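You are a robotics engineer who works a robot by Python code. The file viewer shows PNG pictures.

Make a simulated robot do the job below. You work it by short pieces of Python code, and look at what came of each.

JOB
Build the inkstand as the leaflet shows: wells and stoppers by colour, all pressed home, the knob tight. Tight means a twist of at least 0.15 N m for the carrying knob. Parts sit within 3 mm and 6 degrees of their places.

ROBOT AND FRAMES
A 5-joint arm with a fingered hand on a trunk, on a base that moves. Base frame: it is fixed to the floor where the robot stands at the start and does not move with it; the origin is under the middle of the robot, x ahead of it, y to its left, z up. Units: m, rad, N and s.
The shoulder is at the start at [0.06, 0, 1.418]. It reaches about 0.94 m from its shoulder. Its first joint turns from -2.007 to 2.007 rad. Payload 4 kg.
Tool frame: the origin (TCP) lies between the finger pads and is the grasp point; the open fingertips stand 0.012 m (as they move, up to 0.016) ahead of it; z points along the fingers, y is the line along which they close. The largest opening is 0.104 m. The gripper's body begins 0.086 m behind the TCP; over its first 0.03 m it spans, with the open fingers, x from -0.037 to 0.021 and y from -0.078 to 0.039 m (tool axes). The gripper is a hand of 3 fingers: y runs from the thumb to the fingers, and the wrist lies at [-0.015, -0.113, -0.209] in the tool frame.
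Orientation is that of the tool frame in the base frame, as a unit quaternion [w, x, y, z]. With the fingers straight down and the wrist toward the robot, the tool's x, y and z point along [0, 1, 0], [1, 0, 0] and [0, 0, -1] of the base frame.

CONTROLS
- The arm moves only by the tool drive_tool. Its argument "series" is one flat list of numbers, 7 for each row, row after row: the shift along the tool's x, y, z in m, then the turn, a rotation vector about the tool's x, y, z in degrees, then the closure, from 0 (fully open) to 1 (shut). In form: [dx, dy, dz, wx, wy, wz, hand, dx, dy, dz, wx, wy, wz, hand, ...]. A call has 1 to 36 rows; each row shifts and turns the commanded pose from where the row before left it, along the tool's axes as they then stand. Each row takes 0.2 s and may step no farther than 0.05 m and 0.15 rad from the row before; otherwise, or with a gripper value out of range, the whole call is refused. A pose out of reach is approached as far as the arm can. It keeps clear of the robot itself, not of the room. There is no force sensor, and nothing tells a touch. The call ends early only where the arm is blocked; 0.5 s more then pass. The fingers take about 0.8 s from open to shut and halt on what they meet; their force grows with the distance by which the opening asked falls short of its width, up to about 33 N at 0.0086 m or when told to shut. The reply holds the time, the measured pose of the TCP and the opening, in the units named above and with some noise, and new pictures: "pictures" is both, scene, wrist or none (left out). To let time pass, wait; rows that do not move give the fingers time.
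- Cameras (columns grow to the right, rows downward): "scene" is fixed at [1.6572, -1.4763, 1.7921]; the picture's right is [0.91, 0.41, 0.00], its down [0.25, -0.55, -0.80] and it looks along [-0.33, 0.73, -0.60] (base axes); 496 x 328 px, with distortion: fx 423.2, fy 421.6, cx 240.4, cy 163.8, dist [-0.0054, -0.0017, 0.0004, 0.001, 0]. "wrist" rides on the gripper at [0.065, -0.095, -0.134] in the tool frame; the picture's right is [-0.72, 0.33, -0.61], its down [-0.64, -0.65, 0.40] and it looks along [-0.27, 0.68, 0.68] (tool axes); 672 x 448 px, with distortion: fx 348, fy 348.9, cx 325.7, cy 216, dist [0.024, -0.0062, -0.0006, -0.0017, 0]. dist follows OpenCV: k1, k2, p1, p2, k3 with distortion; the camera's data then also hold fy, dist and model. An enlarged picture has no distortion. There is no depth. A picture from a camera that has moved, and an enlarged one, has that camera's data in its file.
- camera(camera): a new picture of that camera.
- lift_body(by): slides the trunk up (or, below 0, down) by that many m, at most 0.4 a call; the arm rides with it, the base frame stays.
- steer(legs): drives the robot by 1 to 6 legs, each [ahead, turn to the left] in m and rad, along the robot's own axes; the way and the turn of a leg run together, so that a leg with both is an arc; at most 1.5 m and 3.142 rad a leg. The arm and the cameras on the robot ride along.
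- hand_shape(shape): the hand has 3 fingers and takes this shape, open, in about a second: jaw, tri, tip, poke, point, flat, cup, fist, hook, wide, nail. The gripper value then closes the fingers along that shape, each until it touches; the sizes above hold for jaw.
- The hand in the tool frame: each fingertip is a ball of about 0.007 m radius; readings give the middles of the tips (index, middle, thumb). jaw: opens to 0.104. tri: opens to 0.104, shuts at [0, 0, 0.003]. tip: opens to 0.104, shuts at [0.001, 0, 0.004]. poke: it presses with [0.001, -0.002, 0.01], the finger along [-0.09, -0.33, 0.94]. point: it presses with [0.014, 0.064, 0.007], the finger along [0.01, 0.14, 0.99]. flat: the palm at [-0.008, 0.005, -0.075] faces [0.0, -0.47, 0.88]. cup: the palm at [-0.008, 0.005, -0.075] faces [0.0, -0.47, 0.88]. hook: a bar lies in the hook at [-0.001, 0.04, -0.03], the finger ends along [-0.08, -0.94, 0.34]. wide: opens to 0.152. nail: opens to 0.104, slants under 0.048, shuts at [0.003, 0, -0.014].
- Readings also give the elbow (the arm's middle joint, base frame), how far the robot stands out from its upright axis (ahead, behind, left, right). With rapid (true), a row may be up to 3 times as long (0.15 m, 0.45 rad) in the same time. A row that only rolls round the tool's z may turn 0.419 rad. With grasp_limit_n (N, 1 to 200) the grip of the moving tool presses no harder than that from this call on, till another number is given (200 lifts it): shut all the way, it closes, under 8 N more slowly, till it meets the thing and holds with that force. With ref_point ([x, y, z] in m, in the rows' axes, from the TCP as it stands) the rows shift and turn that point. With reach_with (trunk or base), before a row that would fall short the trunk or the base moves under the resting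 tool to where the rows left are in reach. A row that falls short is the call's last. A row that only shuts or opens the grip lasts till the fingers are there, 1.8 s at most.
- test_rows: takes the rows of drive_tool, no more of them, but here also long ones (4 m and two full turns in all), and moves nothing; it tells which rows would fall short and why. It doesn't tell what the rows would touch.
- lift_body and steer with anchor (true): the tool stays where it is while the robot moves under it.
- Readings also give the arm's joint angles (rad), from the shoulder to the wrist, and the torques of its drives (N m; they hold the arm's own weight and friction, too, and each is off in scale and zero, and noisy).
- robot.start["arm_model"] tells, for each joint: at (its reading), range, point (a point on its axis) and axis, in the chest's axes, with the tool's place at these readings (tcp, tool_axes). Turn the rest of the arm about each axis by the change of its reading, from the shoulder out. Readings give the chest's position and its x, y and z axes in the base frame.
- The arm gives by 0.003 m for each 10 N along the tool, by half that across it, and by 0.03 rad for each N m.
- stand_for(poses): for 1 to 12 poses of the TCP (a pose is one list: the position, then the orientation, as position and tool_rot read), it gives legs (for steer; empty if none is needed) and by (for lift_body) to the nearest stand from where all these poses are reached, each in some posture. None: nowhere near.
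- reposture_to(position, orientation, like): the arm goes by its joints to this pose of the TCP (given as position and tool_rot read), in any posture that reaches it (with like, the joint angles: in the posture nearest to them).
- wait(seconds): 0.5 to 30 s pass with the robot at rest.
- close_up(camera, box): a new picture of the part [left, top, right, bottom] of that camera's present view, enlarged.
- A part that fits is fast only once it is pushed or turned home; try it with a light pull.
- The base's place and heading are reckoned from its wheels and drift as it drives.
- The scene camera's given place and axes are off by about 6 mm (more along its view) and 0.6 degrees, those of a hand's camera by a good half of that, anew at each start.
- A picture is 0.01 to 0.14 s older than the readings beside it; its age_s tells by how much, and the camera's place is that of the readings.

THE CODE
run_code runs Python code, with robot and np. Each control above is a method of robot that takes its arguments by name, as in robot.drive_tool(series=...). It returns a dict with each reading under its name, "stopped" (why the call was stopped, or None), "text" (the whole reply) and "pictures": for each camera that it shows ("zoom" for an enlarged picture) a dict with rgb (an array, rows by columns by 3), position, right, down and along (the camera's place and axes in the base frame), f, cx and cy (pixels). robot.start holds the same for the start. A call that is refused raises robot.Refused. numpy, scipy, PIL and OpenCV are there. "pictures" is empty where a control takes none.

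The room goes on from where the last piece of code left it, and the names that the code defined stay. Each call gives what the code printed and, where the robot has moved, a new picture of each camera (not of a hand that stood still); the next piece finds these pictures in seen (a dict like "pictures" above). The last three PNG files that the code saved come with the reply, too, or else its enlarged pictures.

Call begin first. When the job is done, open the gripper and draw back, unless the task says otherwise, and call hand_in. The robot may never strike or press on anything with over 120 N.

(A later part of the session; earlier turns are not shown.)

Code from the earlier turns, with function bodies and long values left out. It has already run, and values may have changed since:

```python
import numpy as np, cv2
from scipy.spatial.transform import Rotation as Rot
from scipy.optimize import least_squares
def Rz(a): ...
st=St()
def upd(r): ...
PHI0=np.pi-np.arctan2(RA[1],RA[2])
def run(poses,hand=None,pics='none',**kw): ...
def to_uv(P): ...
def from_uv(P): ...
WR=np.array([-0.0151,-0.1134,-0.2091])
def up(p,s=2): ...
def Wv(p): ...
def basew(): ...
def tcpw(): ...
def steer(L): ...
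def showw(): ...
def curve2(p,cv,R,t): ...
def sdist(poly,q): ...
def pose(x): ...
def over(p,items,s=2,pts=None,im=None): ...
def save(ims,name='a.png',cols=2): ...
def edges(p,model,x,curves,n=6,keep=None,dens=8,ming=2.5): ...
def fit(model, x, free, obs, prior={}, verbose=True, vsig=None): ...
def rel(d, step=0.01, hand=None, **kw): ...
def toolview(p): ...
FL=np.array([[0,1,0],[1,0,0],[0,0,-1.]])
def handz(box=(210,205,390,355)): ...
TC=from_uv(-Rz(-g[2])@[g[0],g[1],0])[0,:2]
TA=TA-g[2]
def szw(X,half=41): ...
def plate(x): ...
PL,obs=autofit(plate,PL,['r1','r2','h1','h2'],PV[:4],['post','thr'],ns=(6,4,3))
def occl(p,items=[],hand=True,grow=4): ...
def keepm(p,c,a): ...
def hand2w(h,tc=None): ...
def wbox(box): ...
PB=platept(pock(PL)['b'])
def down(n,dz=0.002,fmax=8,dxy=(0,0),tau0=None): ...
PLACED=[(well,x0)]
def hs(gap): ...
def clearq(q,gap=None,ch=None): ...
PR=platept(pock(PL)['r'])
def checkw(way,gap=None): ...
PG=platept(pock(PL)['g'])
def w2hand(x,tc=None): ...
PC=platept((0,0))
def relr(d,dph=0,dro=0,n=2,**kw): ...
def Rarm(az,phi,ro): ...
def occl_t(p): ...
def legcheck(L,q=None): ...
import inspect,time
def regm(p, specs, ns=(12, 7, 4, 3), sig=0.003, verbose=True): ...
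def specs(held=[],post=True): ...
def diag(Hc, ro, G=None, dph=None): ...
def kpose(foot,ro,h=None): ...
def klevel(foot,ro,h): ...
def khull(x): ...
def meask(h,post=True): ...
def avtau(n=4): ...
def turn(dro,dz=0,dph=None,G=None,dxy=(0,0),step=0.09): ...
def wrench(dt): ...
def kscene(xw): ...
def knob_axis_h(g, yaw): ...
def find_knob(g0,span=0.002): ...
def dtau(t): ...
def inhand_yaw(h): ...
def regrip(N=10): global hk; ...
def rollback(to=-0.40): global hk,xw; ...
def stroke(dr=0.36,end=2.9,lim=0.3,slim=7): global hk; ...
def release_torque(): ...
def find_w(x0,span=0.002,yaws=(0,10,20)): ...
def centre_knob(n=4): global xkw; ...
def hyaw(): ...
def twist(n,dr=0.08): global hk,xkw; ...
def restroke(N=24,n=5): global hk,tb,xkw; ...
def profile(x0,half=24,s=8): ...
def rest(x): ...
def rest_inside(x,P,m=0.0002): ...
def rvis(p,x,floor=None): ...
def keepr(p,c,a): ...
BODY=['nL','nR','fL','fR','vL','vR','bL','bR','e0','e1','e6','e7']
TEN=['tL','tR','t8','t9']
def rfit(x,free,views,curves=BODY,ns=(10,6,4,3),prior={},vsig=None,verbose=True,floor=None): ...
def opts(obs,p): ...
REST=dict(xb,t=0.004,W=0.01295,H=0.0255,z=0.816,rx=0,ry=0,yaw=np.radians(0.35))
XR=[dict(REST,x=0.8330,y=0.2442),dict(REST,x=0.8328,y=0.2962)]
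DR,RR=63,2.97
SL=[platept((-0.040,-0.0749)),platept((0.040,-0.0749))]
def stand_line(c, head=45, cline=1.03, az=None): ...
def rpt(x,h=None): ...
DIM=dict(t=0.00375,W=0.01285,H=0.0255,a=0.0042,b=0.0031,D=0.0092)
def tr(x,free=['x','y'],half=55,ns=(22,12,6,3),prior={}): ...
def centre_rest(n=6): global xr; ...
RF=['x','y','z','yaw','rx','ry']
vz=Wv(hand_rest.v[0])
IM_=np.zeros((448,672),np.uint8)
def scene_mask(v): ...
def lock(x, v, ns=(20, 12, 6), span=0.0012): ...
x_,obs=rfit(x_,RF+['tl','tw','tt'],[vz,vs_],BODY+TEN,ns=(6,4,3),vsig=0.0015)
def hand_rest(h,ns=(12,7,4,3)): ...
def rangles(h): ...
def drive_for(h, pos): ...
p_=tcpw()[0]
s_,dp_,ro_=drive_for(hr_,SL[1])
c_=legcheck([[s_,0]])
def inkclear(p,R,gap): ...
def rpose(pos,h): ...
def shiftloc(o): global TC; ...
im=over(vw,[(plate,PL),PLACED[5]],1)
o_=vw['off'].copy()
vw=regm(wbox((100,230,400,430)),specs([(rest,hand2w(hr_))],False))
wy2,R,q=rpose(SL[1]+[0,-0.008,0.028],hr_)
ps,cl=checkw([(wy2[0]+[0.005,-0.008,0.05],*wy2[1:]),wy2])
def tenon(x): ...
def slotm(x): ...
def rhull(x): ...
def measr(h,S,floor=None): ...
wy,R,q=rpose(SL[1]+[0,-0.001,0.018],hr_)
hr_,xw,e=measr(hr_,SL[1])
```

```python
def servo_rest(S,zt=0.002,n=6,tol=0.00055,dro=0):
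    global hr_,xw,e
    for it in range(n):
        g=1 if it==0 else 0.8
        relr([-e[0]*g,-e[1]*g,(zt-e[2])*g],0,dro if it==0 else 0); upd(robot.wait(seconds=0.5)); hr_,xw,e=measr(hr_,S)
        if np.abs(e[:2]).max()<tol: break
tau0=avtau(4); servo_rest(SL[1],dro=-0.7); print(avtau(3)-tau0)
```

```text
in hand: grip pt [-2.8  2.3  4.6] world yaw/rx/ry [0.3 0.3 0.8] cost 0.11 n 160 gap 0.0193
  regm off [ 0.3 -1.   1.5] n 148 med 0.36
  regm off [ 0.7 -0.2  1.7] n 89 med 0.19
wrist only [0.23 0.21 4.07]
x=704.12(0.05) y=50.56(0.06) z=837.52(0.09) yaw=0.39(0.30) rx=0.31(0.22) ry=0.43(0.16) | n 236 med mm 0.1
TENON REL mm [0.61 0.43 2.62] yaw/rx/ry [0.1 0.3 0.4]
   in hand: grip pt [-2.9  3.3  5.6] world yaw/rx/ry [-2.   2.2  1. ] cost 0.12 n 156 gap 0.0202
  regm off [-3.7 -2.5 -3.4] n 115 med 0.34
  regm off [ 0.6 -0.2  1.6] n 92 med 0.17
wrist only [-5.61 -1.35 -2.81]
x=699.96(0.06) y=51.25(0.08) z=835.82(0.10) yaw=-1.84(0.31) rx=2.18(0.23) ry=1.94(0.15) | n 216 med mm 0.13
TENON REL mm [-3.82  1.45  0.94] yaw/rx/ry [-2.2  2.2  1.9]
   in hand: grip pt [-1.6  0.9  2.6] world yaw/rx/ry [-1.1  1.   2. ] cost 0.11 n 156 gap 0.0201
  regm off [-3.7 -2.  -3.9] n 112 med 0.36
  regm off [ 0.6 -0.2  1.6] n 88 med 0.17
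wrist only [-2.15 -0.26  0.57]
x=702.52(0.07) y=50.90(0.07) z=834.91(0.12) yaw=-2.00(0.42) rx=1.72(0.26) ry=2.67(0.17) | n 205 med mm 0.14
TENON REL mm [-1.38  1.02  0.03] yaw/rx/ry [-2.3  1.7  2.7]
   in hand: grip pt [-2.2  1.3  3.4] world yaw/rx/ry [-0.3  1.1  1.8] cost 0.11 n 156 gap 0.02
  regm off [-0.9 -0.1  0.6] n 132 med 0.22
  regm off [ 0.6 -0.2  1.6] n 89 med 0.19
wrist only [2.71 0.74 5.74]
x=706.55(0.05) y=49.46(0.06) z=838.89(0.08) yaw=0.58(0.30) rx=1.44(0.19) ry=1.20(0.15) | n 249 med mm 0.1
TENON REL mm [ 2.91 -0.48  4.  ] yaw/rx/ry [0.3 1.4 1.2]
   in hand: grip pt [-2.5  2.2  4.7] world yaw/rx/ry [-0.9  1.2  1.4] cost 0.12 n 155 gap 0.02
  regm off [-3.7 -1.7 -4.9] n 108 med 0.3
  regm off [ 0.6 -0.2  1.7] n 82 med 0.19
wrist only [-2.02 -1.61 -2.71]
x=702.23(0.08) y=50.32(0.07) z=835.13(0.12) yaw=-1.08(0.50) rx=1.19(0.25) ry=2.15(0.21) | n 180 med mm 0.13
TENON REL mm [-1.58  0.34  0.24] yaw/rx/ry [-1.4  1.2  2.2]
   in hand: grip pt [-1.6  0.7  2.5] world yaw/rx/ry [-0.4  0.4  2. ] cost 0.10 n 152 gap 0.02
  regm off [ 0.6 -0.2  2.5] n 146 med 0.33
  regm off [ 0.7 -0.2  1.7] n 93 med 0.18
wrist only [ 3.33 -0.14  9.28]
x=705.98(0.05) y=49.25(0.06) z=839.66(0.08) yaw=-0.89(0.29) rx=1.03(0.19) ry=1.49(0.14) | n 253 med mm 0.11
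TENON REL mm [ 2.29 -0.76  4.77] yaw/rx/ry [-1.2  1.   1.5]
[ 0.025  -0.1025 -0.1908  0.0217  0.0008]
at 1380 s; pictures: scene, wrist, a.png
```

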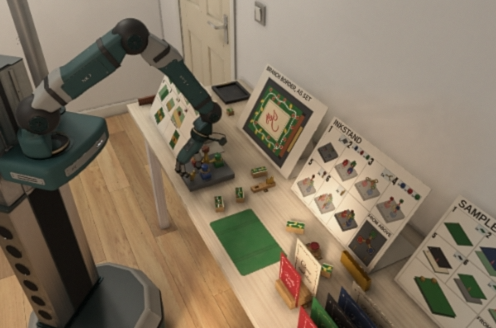

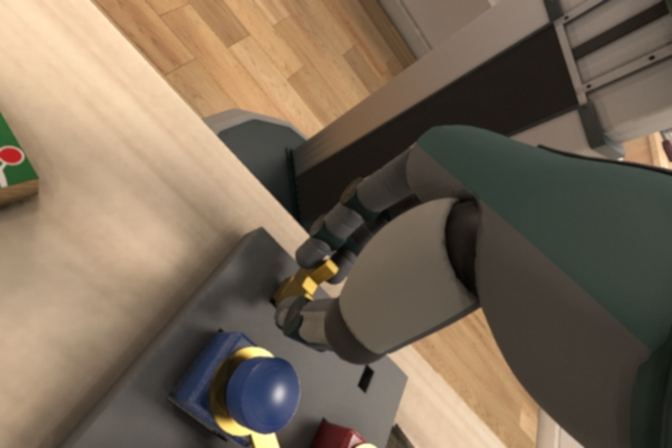

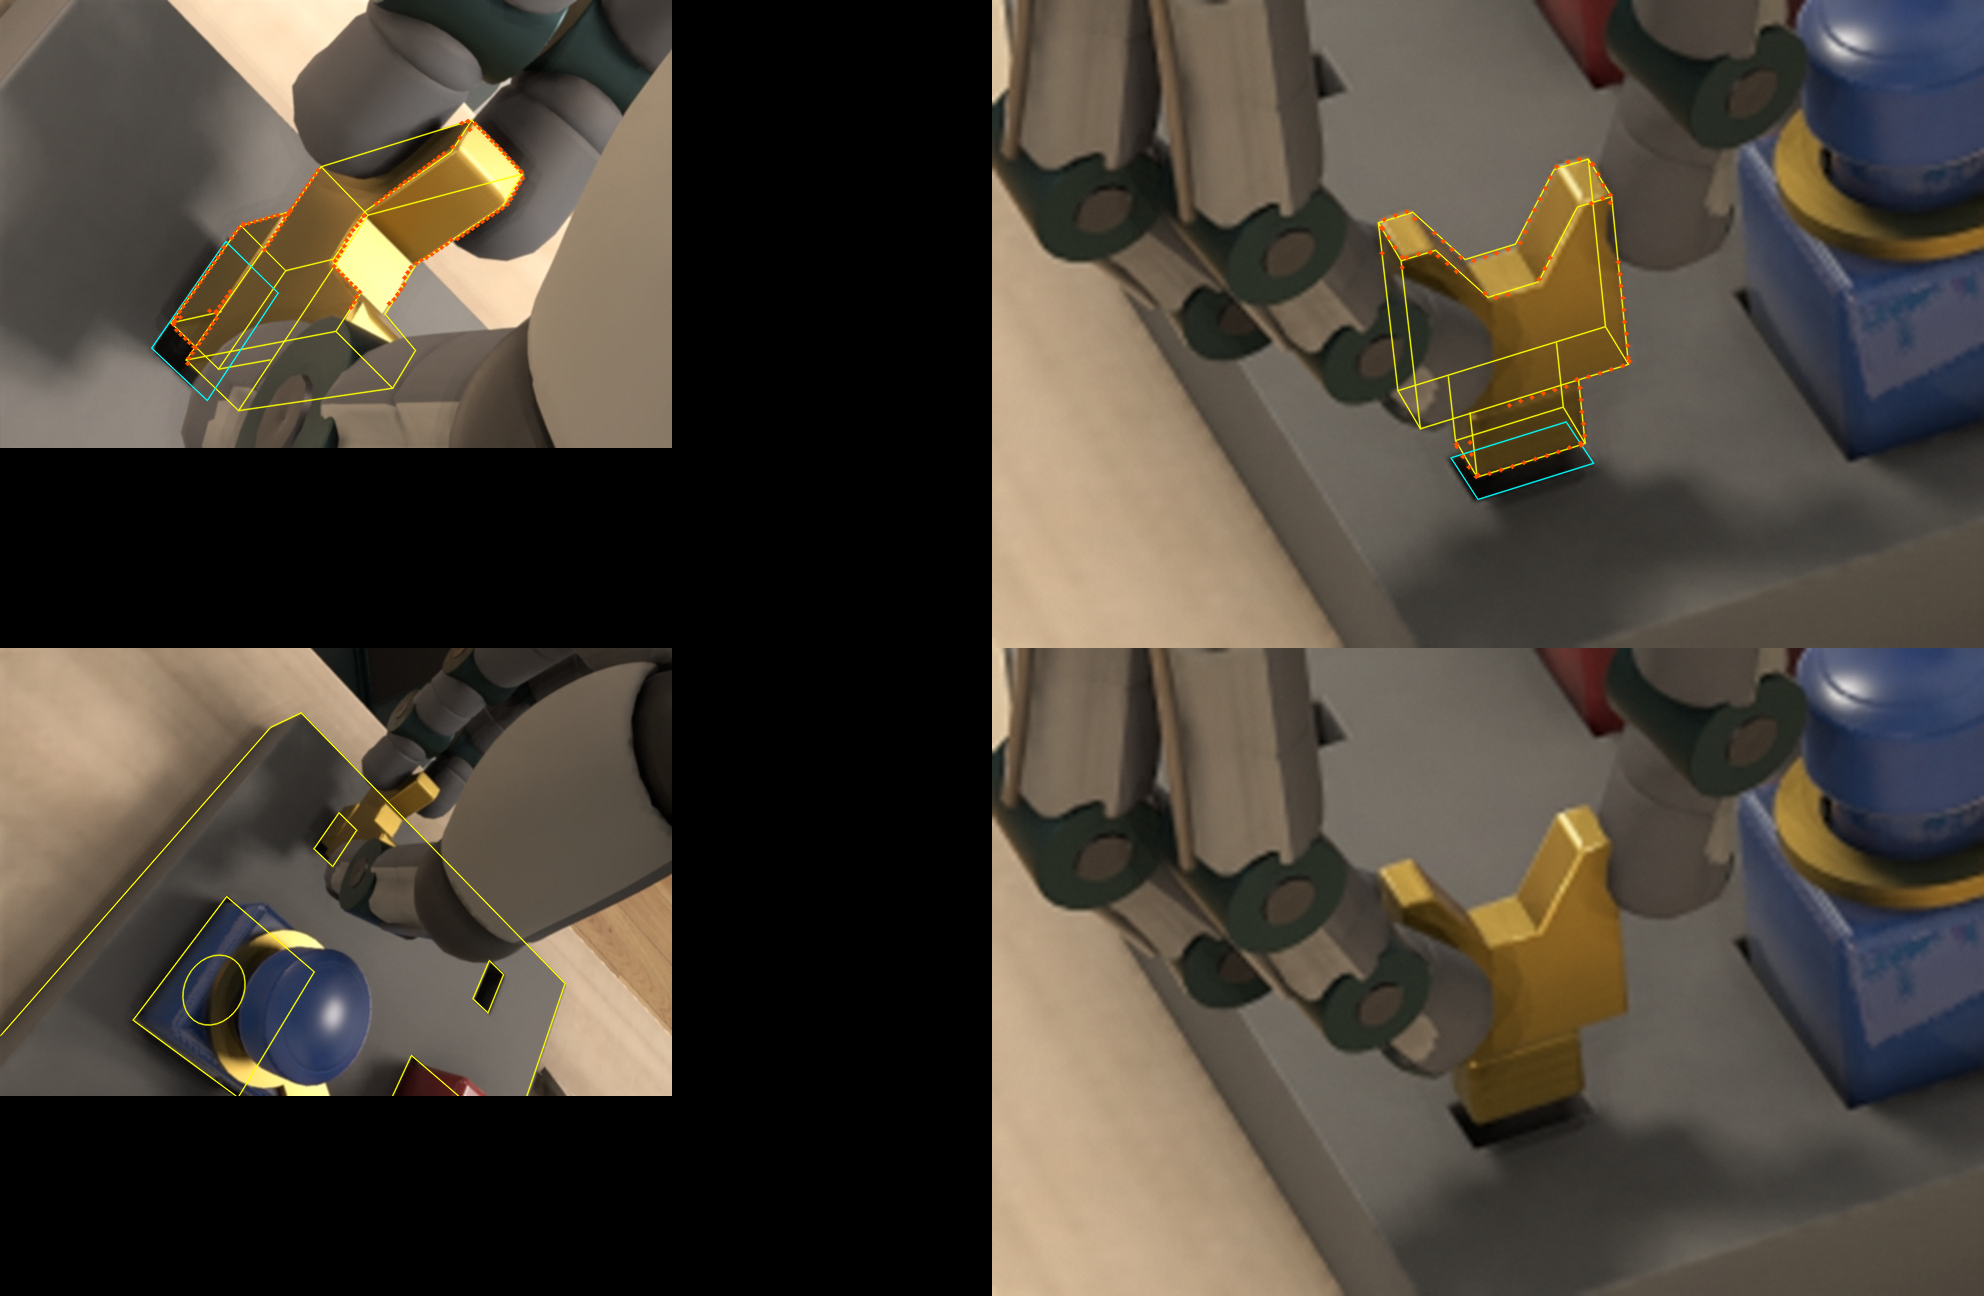

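```python
def regm2(p,S,ns=(8,5,3),span=0.0013,sig=0.0015,good=None):
    r,d=np.array(p['right']),np.array(p['down']); best=None; masks=[]
    p['off']=np.zeros(3)
    for a,b in [(0,0),(1,0),(-1,0),(0,1),(0,-1),(1,1),(-1,-1),(1,-1),(-1,1)]:
        p['off']=span*(a*r+b*d)
        for j,n in enumerate(ns):
            OB=[]
            for model,x,cv,oc in S:
                p['m']=occl(p,oc,True,3); R,t=pose(x); M=model(x)
                for _,c,px in edges(p,model,x,cv,n,lambda c,a:keepm(p,c,a),dens=6): OB.append((M[c],R,t,px,3.0 if c in('sl','sr') else 1.0))
            def ff(v):
                p['off']=v.copy(); rr=[sdist(curve2(p,cv,R,t),px)*np.linalg.norm(t-p['position'])/p['f']*1000/0.2 for cv,R,t,px,w in OB]; ff.r=np.concatenate(rr); W=np.concatenate([np.full(len(a),o[4]) for a,o in zip(rr,OB)])
                return np.r_[0.5*W*ff.r/(1+(ff.r/1.5)**2)**0.3,v/sig]
            s=least_squares(ff,p['off'],x_scale=0.001,max_nfev=15); ff(s.x)
        sc=np.sum(np.maximum(0,1-np.abs(ff.r)*0.2/0.7))
        if best is None or sc>best[0]: best=(sc,s.x.copy())
        if good and sc>good: break
    p['off']=best[1]; p['m']=occl(p,[],True,0); print('  regm2 off',(p['off']*1000).round(1),'score %.0f'%best[0]); regm2.sc=best[0]; return p
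def measr(h,S,floor=None):
    h,im=hand_rest(h); xw=hand2w(h); sx=dict(x=S[0],y=S[1],z=S[2],yaw=PL['yaw'],rx=0,ry=0)
    vw=regm2(wbox((130,190,430,440)),specs([(rhull,xw)],False)[:1]); v0=regm(szw(PC+[0,-0.03,0.02],36),specs([(rhull,xw)],False),verbose=False)
    vz=Wv(hand_rest.v[0]); vz['m']=hand_rest.v[1]['m']
    # both wrist pictures were taken from the same place: give them the same pose
    vz['off']=vw['off']+vw['position']-vz['position']
    vsn=szw(S+[0,0,0.018],13); vsn['off']=v0['off'].copy(); vsn['ns']=0.8; vsn['sig']=0.15
    o=vz['off']; xw=hand2w(h,vz['tcp']); xw.update(x=xw['x']+o[0],y=xw['y']+o[1],z=xw['z']+o[2]); print('wrist only',((tenon(xw)-S)*1000).round(2))
    vsn['m']=scene_mask(vsn); d,sc=lock(xw,vsn); xg=dict(xw,x=xw['x']+d[0],y=xw['y']+d[1],z=xw['z']+d[2])
    d,sc=lock(xw,vz); xz=dict(xw,x=xw['x']+d[0],y=xw['y']+d[1],z=xw['z']+d[2]); rvis(vsn,xg,floor); rvis(vz,xz,floor)
    obs=edges(vsn,rest,xg,BODY+TEN,4,lambda c,a:keepr(vsn,c,a),dens=6)+edges(vz,rest,xz,BODY+TEN,4,lambda c,a:keepr(vz,c,a),dens=6)
    xw=fit(rest,xz,['x','y','z'],obs,{},False)
    xw,obs=rfit(xw,RF,[vz,vsn],BODY+TEN,ns=(8,5,3),prior=dict(rx=0.02,ry=0.02,yaw=0.02),floor=floor,verbose=False)
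    e=tenon(xw)-S; print('TENON REL mm',(e*1000).round(2),'yaw/rx/ry',np.degrees([xw['yaw']-PL['yaw'],xw['rx'],xw['ry']]).round(1),'n',rfit.n,'cost %.2f'%rfit.cost)
    save([over(vz,[(rest,xw),(slotm,sx)],1,opts(obs,vz)),over(vsn,[(rest,xw),(slotm,sx)],2,opts(obs,vsn)),over(vw,[(plate,PL)],1),up(vsn,2)]); return h,xw,e
t_=time.time(); hr_,xw,e=measr(hr_,SL[1]); print(time.time()-t_); hr_,xw,e=measr(hr_,SL[1])
```

```text
in hand: grip pt [-3.4  3.2  6.7] world yaw/rx/ry [-1.1  3.   1.4] cost 0.12 n 128 gap 0.02
  regm2 off [-3.9 -3.  -2.4] score 62
wrist only [-2.83 -3.92  0.07]
TENON REL mm [-0.55  0.35  4.2 ] yaw/rx/ry [-1.9  3.4  2.2] n 178 cost 0.14
17.690828561782837
   in hand: grip pt [-3.2  3.3  6.1] world yaw/rx/ry [-0.9  1.6  1.3] cost 0.11 n 150 gap 0.02
  regm2 off [ 1.2 -0.3  2.3] score 61
wrist only [ 2.54 -1.97  5.3 ]
TENON REL mm [ 2.9  -0.87  4.68] yaw/rx/ry [-1.   0.9  1.3] n 228 cost 0.15
at 1380 s; pictures: a.png
```

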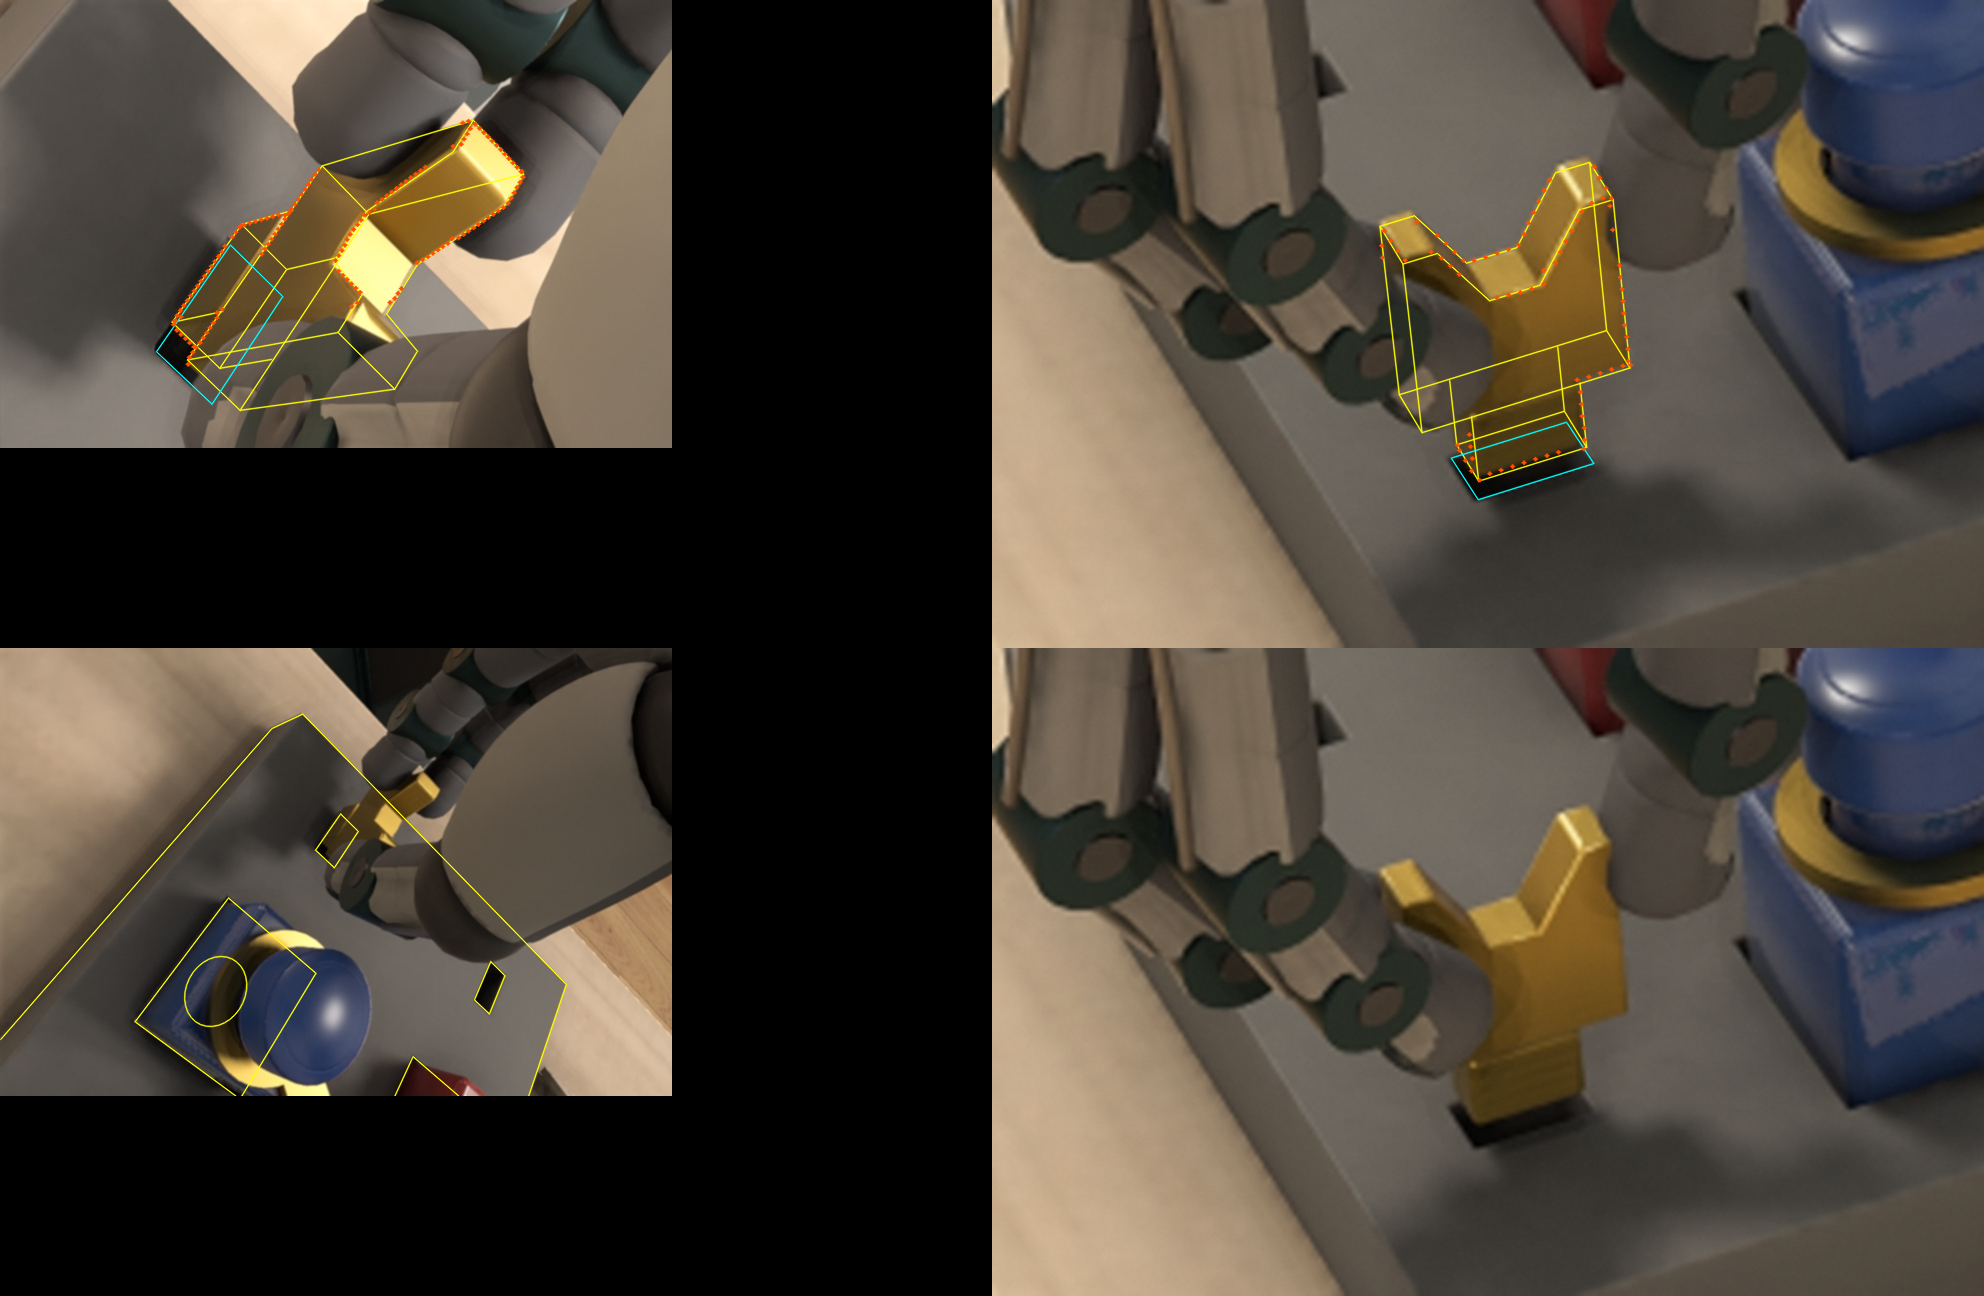

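```python
def regm2(p,S,ns=(8,5,3),span=0.0013,sig=0.0012,o0=np.array([0.0004,-0.0003,0.001]),starts=[(0,0),(1,0),(-1,0),(0,1),(0,-1)],verbose=True):
    r,d=np.array(p['right']),np.array(p['down']); best=None
    p['off']=o0.copy(); MS=[occl(p,oc,True,5) for _,_,_,oc in S]
    for a,b in starts:
        p['off']=o0+span*(a*r+b*d)
        for j,n in enumerate(ns):
            OB=[]
            for (model,x,cv,oc),m in zip(S,MS):
                p['m']=m; R,t=pose(x); M=model(x)
                for _,c,px in edges(p,model,x,cv,n,lambda c,a:keepm(p,c,a),dens=6): OB.append((M[c],R,t,px,2.5 if c in('sl','sr') else 0.6 if c=='out' else 1.0))
            def ff(v):
                p['off']=v.copy(); rr=[sdist(curve2(p,cv,R,t),px)*np.linalg.norm(t-p['position'])/p['f']*1000/0.2 for cv,R,t,px,w in OB]; ff.r=np.concatenate(rr); ff.W=np.concatenate([np.full(len(a),o[4]) for a,o in zip(rr,OB)])
                return np.r_[0.5*ff.W*ff.r/(1+(ff.r/1.5)**2)**0.3,(v-o0)/sig]
            s=least_squares(ff,p['off'],x_scale=0.001,max_nfev=12); ff(s.x)
        sc=np.sum(ff.W*np.maximum(0,1-np.abs(ff.r)*0.2/0.7))-2*np.sum(((s.x-o0)/0.0015)**2)
        if best is None or sc>best[0]: best=(sc,s.x.copy())
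    p['off']=best[1]; p['m']=occl(p,[],True,0); print('  regm2 off',(p['off']*1000).round(1),'score %.0f'%best[0]); return p
def slotfix(v,sx,xw,extra=None):
    m=occl(v,[(rhull,xw)],False,4)|(v['m'] if extra is None else extra); o0=v['off'].copy(); n_=0
    for n in (9,5):
        ob=edges(v,slotm,sx,['s'],n,lambda c,a:not m[int(a[1]),int(a[0])],dens=4)
        if not ob: break
        R,t=pose(sx); n_=len(ob[0][2]); r,d=np.array(v['right']),np.array(v['down'])
        def ff(k):
            v['off']=o0+k[0]*r+k[1]*d; rr=sdist(curve2(v,slotm(sx)['s'],R,t),ob[0][2])*np.linalg.norm(t-v['position'])/v['f']*1000/0.2; return np.r_[0.5*rr/(1+(rr/1.5)**2)**0.3,k/0.0004]
        s=least_squares(ff,[0,0],x_scale=0.001); ff(s.x)
    return (v['off']-o0)*1000,n_
def measr(h,S,floor=None):
    h,im=hand_rest(h); xw=hand2w(h); sx=dict(x=S[0],y=S[1],z=S[2],yaw=PL['yaw'],rx=0,ry=0)
    vw=regm2(wbox((130,190,430,440)),specs([(rhull,xw)],False)); v0=regm(szw(PC+[0,-0.03,0.02],36),specs([(rhull,xw)],False),verbose=False)
    vz=Wv(hand_rest.v[0]); vz['m']=hand_rest.v[1]['m']; vz['off']=vw['off']+vw['position']-vz['position']
    vsn=szw(S+[0,0,0.018],13); vsn['off']=v0['off'].copy(); vsn['ns']=0.8; vsn['sig']=0.15
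    o=vz['off']; xw=hand2w(h,vz['tcp']); xw.update(x=xw['x']+o[0],y=xw['y']+o[1],z=xw['z']+o[2])
    vsn['m']=scene_mask(vsn); d,sc=lock(xw,vsn); xg=dict(xw,x=xw['x']+d[0],y=xw['y']+d[1],z=xw['z']+d[2])
    d,sc=lock(xw,vz); xz=dict(xw,x=xw['x']+d[0],y=xw['y']+d[1],z=xw['z']+d[2]); rvis(vsn,xg,floor); rvis(vz,xz,floor)
    obs=edges(vsn,rest,xg,BODY+TEN,4,lambda c,a:keepr(vsn,c,a),dens=6)+edges(vz,rest,xz,BODY+TEN,4,lambda c,a:keepr(vz,c,a),dens=6)
    a,b=slotfix(vz,sx,xz),slotfix(vsn,sx,xg); print('  slot fix wrist',a[0].round(2),a[1],'scene',b[0].round(2),b[1])
    xw=fit(rest,xz,['x','y','z'],obs,{},False)
    xw,obs=rfit(xw,RF,[vz,vsn],BODY+TEN,ns=(8,5,3),prior=dict(rx=0.02,ry=0.02,yaw=0.02),floor=floor,verbose=False)
    e=tenon(xw)-S; print('TENON REL mm',(e*1000).round(2),'yaw/rx/ry',np.degrees([xw['yaw']-PL['yaw'],xw['rx'],xw['ry']]).round(1),'n',rfit.n,'cost %.2f'%rfit.cost)
    Rh=pose(w2hand(xw,vz['tcp'])); hh=w2hand(xw,vz['tcp']); g=rpt(h); h=dict(h,yaw=hh['yaw'],rx=hh['rx'],ry=hh['ry']); dg=g-rpt(h); h.update(x=h['x']+dg[0],y=h['y']+dg[1],z=h['z']+dg[2])
    save([over(vz,[(rest,xw),(slotm,sx)],1,opts(obs,vz)),over(vsn,[(rest,xw),(slotm,sx)],1,opts(obs,vsn)),over(vw,[(plate,PL)],1),vsn['rgb']]); return h,xw,e
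t_=time.time()
for i in range(3): hr_,xw,e=measr(hr_,SL[1])
print(time.time()-t_)
```

```text
in hand: grip pt [-3.   2.9  5.6] world yaw/rx/ry [-0.9  1.4  1.3] cost 0.11 n 152 gap 0.02
  regm2 off [ 0.5 -0.2  2.5] score 71
  slot fix wrist [ 0.25 -0.12  0.  ] 17 scene [0.03 0.29 0.13] 22
TENON REL mm [ 2.58 -0.55  5.17] yaw/rx/ry [-1.3  1.1  1.5] n 250 cost 0.14
   in hand: grip pt [-2.8  2.6  5.1] world yaw/rx/ry [-0.9  1.3  1.5] cost 0.10 n 153 gap 0.02
  regm2 off [ 0.5 -0.2  2.5] score 71
  slot fix wrist [ 0.22 -0.11  0.01] 17 scene [0.02 0.29 0.14] 22
TENON REL mm [ 2.59 -0.56  5.18] yaw/rx/ry [-1.3  1.1  1.5] n 252 cost 0.14
   in hand: grip pt [-2.6  2.4  4.8] world yaw/rx/ry [-0.8  1.2  1.5] cost 0.10 n 154 gap 0.02
  regm2 off [ 0.5 -0.2  2.5] score 72
  slot fix wrist [ 0.25 -0.13  0.  ] 17 scene [0.04 0.3  0.13] 22
TENON REL mm [ 2.58 -0.56  5.17] yaw/rx/ry [-1.3  1.1  1.5] n 253 cost 0.14
35.37796998023987
at 1380 s; pictures: a.png
```

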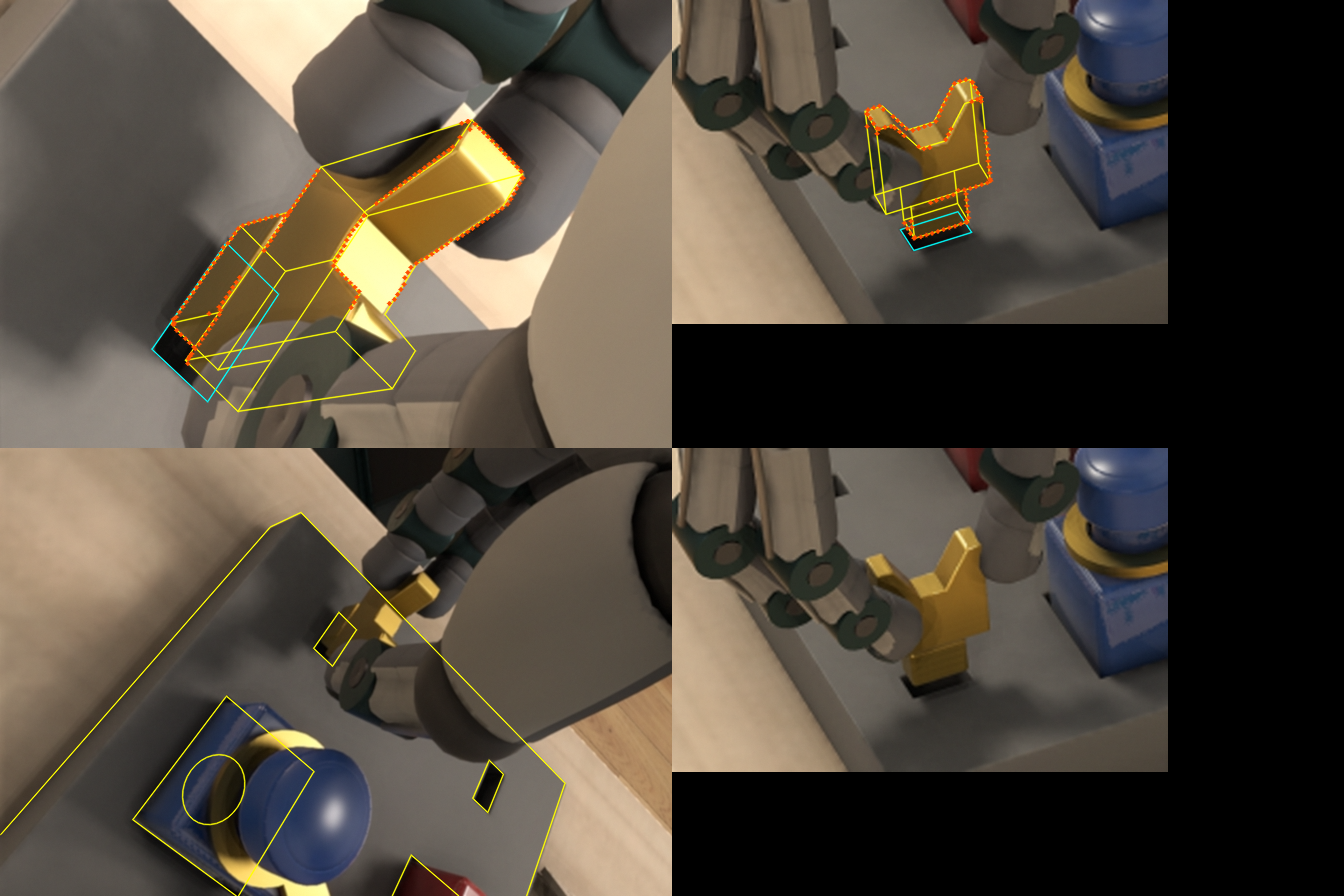

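```python
servo_rest(SL[1],zt=0.0025,n=3,tol=0.0006); print(avtau(3)-tau0)
```

```text
in hand: grip pt [-2.5  2.2  4.6] world yaw/rx/ry [-1.2  1.2  1.5] cost 0.11 n 148 gap 0.02
  regm2 off [0.6 0.1 0.6] score 74
  slot fix wrist [ 0.32 -0.15 -0.  ] 9 scene [ 0.88  0.11 -0.97] 16
TENON REL mm [ 0.86 -0.43  2.23] yaw/rx/ry [-1.8  1.3  1.4] n 187 cost 0.14
   in hand: grip pt [-2.8  2.1  4.6] world yaw/rx/ry [-1.5  0.1 -0.3] cost 0.12 n 151 gap 0.0206
  regm2 off [ 0.3 -0.8  0.3] score 77
  slot fix wrist [-0.01  0.11 -0.09] 1 scene [0.08 0.37 0.12] 9
TENON REL mm [0.5  0.88 1.76] yaw/rx/ry [-2.3  0.1 -0.2] n 236 cost 0.14
   in hand: grip pt [-2.7  2.   4.4] world yaw/rx/ry [-2.2  0.1 -0.3] cost 0.13 n 159 gap 0.0206
  regm2 off [ 0.2  0.3 -0.3] score 74
  slot fix wrist [ 0.31 -0.12 -0.02] 45 scene [-0.09  0.    0.11] 19
TENON REL mm [ 0.24 -0.66  2.96] yaw/rx/ry [-2.3  0.1 -0.5] n 242 cost 0.15
[-0.185  -0.1192 -0.2442  0.0417  0.0108]
at 1384 s; pictures: scene, wrist, a.png
```

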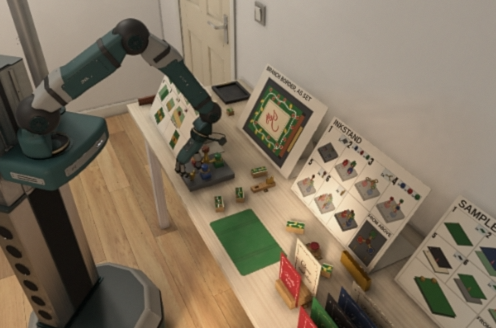

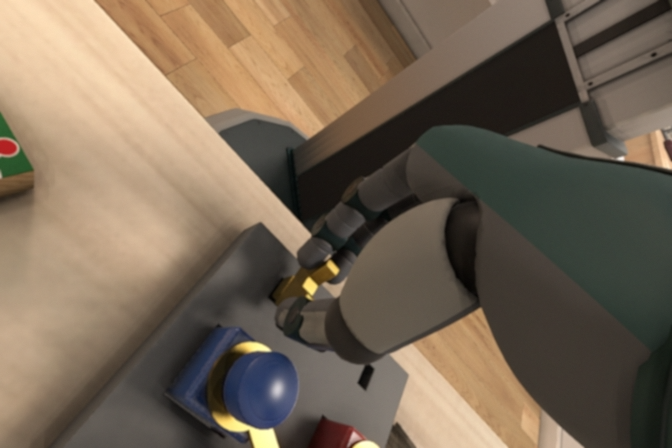

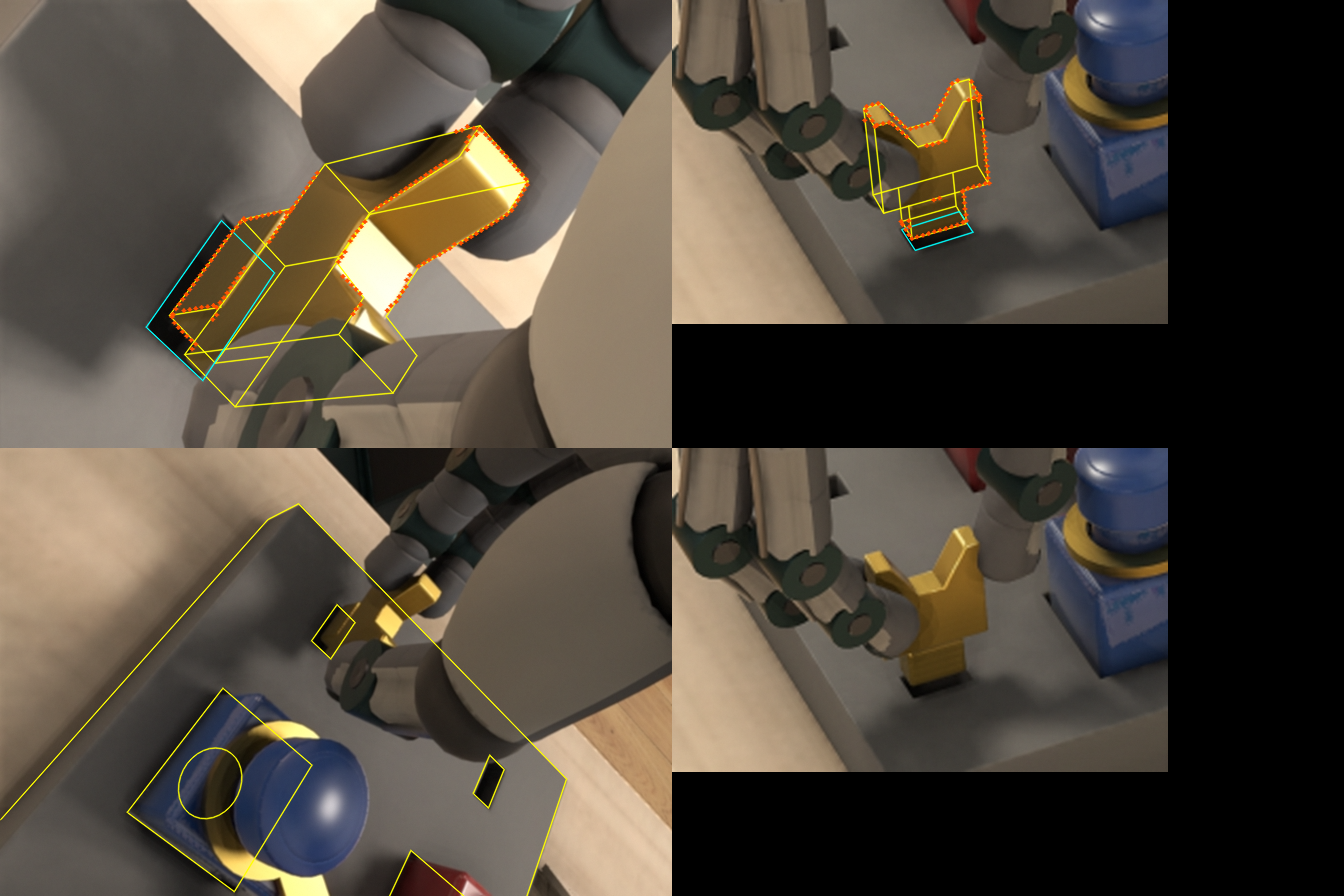

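```python
relr([0.0002,0.0005,-0.0012],0,-2.0); upd(robot.wait(seconds=0.5)); hr_,xw,e=measr(hr_,SL[1])
if np.abs(e[:2]).max()<0.0009:
    down(3,0.0015,fmax=2.0,dxy=-0.6*e[:2],tau0=tau0); upd(robot.wait(seconds=0.5)); hr_,xw,e=measr(hr_,SL[1],0.8255); print(avtau(3)-tau0)
```

```text
in hand: grip pt [-2.8  1.9  4.4] world yaw/rx/ry [1.  0.3 0.9] cost 0.12 n 150 gap 0.0199
  regm2 off [ 0.8 -0.4  1.2] score 73
  slot fix wrist [ 0.31 -0.12 -0.02] 45 scene [-0.03  0.23  0.16] 21
TENON REL mm [-0.35  0.2   2.31] yaw/rx/ry [1.6 0.4 0.6] n 229 cost 0.14
cmd -1.5 got -1.0 F -0.7 tcp [706.1  52.8 855. ] dtau [ 0.05 -0.29  0.47 -0.09  0.01] gap 0.0199
cmd -3.0 got -2.6 F 2.3 tcp [705.5  51.3 853.4] dtau [-0.25  0.95  0.01  0.09  0.01] gap 0.0191
   in hand: grip pt [-2.7  1.9  4.4] world yaw/rx/ry [1.2 0.7 1.4] cost 0.12 n 162 gap 0.0191
  regm2 off [-0.3 -0.1  1. ] score 67
  slot fix wrist [ 0.58  0.07 -0.28] 38 scene [-0.   -0.01 -0.01] 1
TENON REL mm [ 0.19 -0.77 -0.81] yaw/rx/ry [0.9 0.4 1.2] n 205 cost 0.15
[-0.1317  0.6642  0.5525  0.1517  0.0208]
at 1387 s; pictures: scene, wrist, a.png
```

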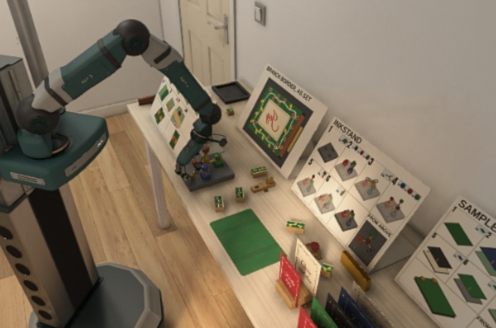

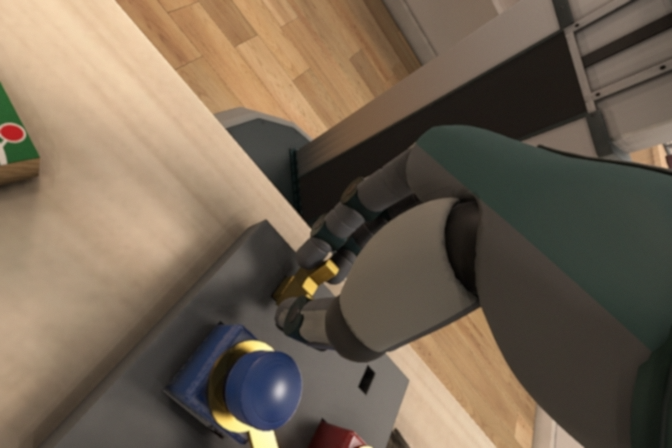

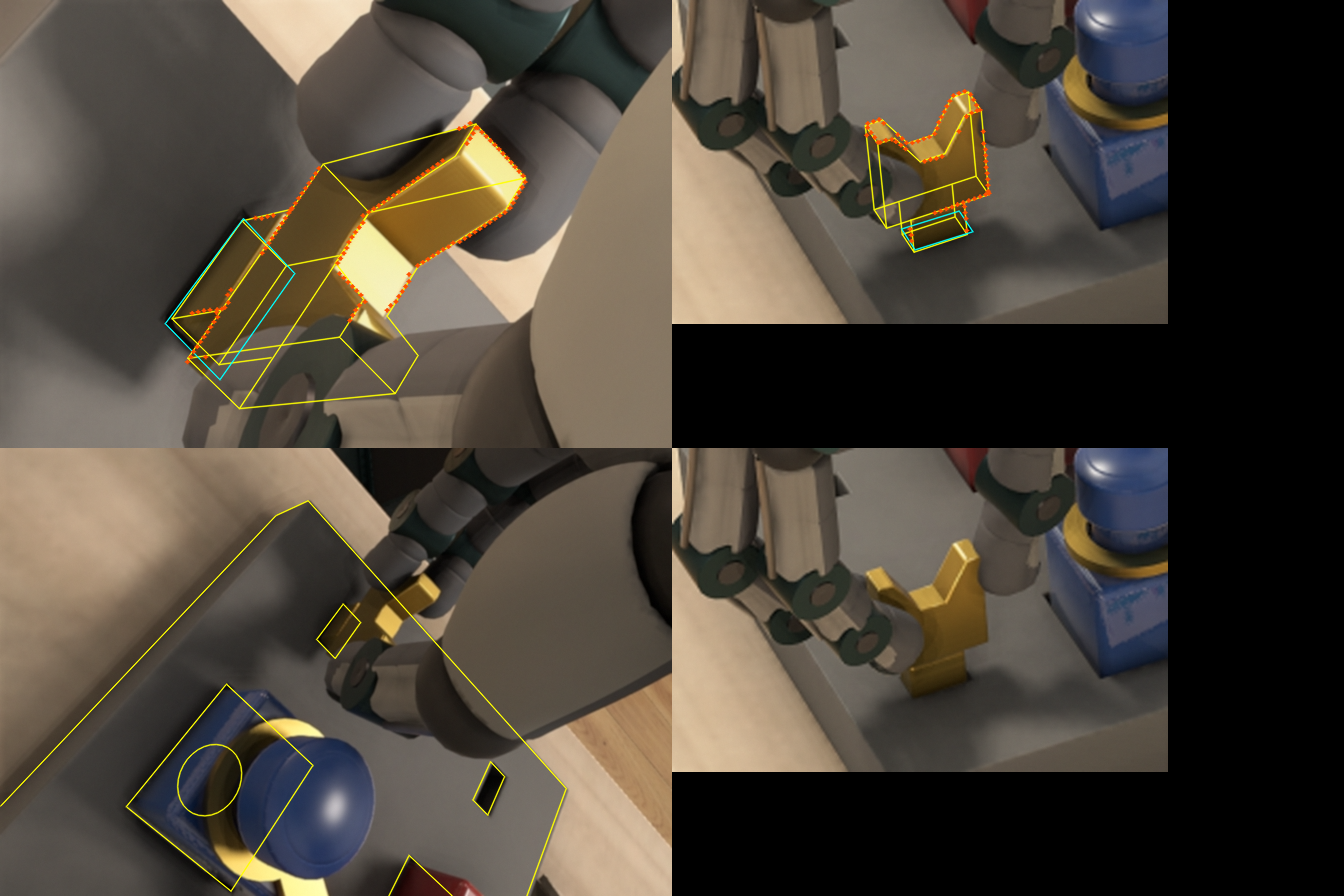

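```python
down(3,0.0012,fmax=3.5,dxy=(-0.0002,0.0009),tau0=tau0); upd(robot.wait(seconds=0.5)); hr_,xw,e=measr(hr_,SL[1],0.8255); print(avtau(3)-tau0)
```

```text
cmd -1.2 got -1.5 F 2.5 tcp [706.8  52.8 851.9] dtau [0.14 1.06 0.33 0.24 0.04] gap 0.0191
cmd -2.4 got -3.2 F 0.3 tcp [706.6  52.3 850.2] dtau [-0.64  0.14 -0.68 -0.1   0.03] gap 0.0191
cmd -3.6 got -4.7 F 0.5 tcp [706.2  51.9 848.7] dtau [ 0.82  0.2  -0.23 -0.04  0.01] gap 0.0191
   in hand: grip pt [-2.6  2.   4.5] world yaw/rx/ry [ 1.5 -0.3  1.9] cost 0.12 n 134 gap 0.0191
  regm2 off [-0.5 -0.3  0.9] score 69
  slot fix wrist [ 0.   -0.03  0.03] 1 scene [0. 0. 0.] 0
TENON REL mm [-0.3  -0.22 -5.19] yaw/rx/ry [0.9 0.3 1.7] n 193 cost 0.15
[-0.0783 -0.0125  0.3058  0.0883  0.0242]
at 1390 s; pictures: scene, wrist, a.png
```

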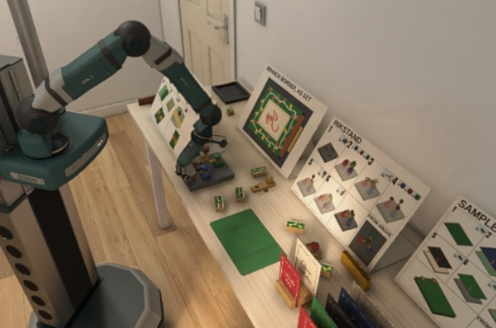

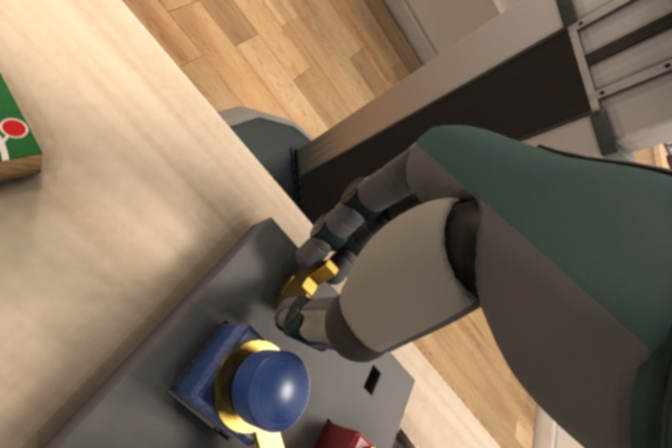

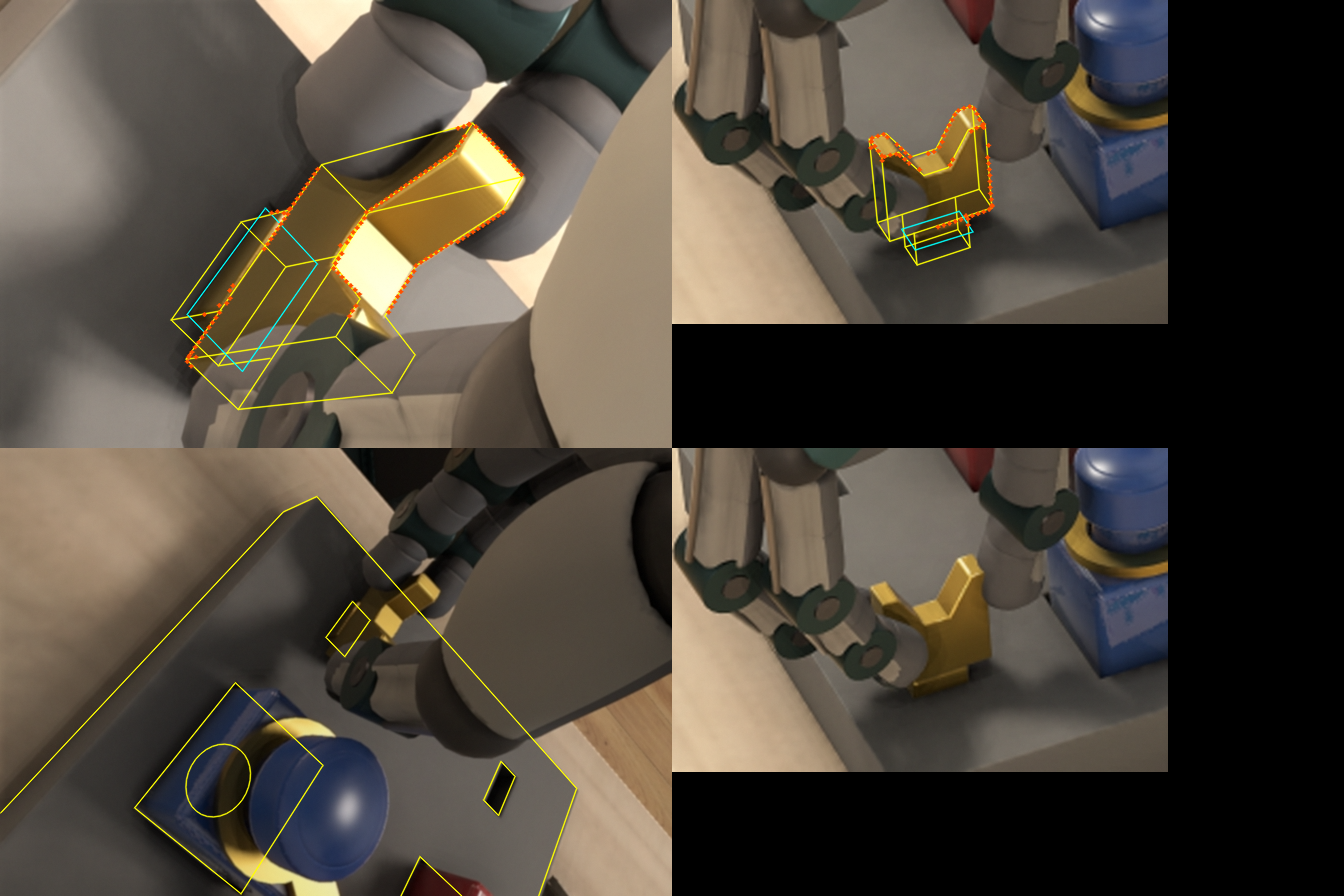

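```python
down(6,0.0012,fmax=4.5,dxy=(-0.0003,0),tau0=tau0); upd(robot.wait(seconds=0.5)); hr_,xw,e=measr(hr_,SL[1],0.8255); print(avtau(3)-tau0)
```

```text
cmd -1.2 got 1.7 F 1.3 tcp [706.   53.3 850.4] dtau [-0.72  0.54 -0.24  0.02 -0.  ] gap 0.0191
cmd -2.4 got -1.5 F 1.0 tcp [705.3  51.5 847.2] dtau [-0.94  0.44 -0.33  0.02  0.05] gap 0.0191
cmd -3.6 got -1.5 F 1.7 tcp [705.9  52.3 847.2] dtau [-0.26  0.72  0.    0.36  0.03] gap 0.0191
cmd -4.8 got -1.9 F 1.2 tcp [705.6  52.6 846.8] dtau [-0.72  0.5   0.03  0.15  0.01] gap 0.0191
cmd -6.0 got -3.3 F 1.2 tcp [707.   51.6 845.4] dtau [-1.1   0.51  0.18 -0.21 -0.01] gap 0.0191
cmd -7.2 got -4.8 F 5.1 tcp [706.2  52.3 843.9] dtau [-0.44  2.13  1.54 -0.38 -0.05] gap 0.0196
   in hand: grip pt [-2.9  2.9  4. ] world yaw/rx/ry [1.2 0.3 0.3] cost 0.10 n 117 gap 0.0202
  regm2 off [-0.5 -0.5  1.4] score 75
  slot fix wrist [ 0.13  0.   -0.05] 1 scene [0. 0. 0.] 0
TENON REL mm [ 0.08 -0.15 -9.63] yaw/rx/ry [ 0.2  0.2 -0.4] n 138 cost 0.14
[-2.445   1.7108  1.1925 -0.245  -0.0692]
at 1395 s; pictures: scene, wrist, a.png
```

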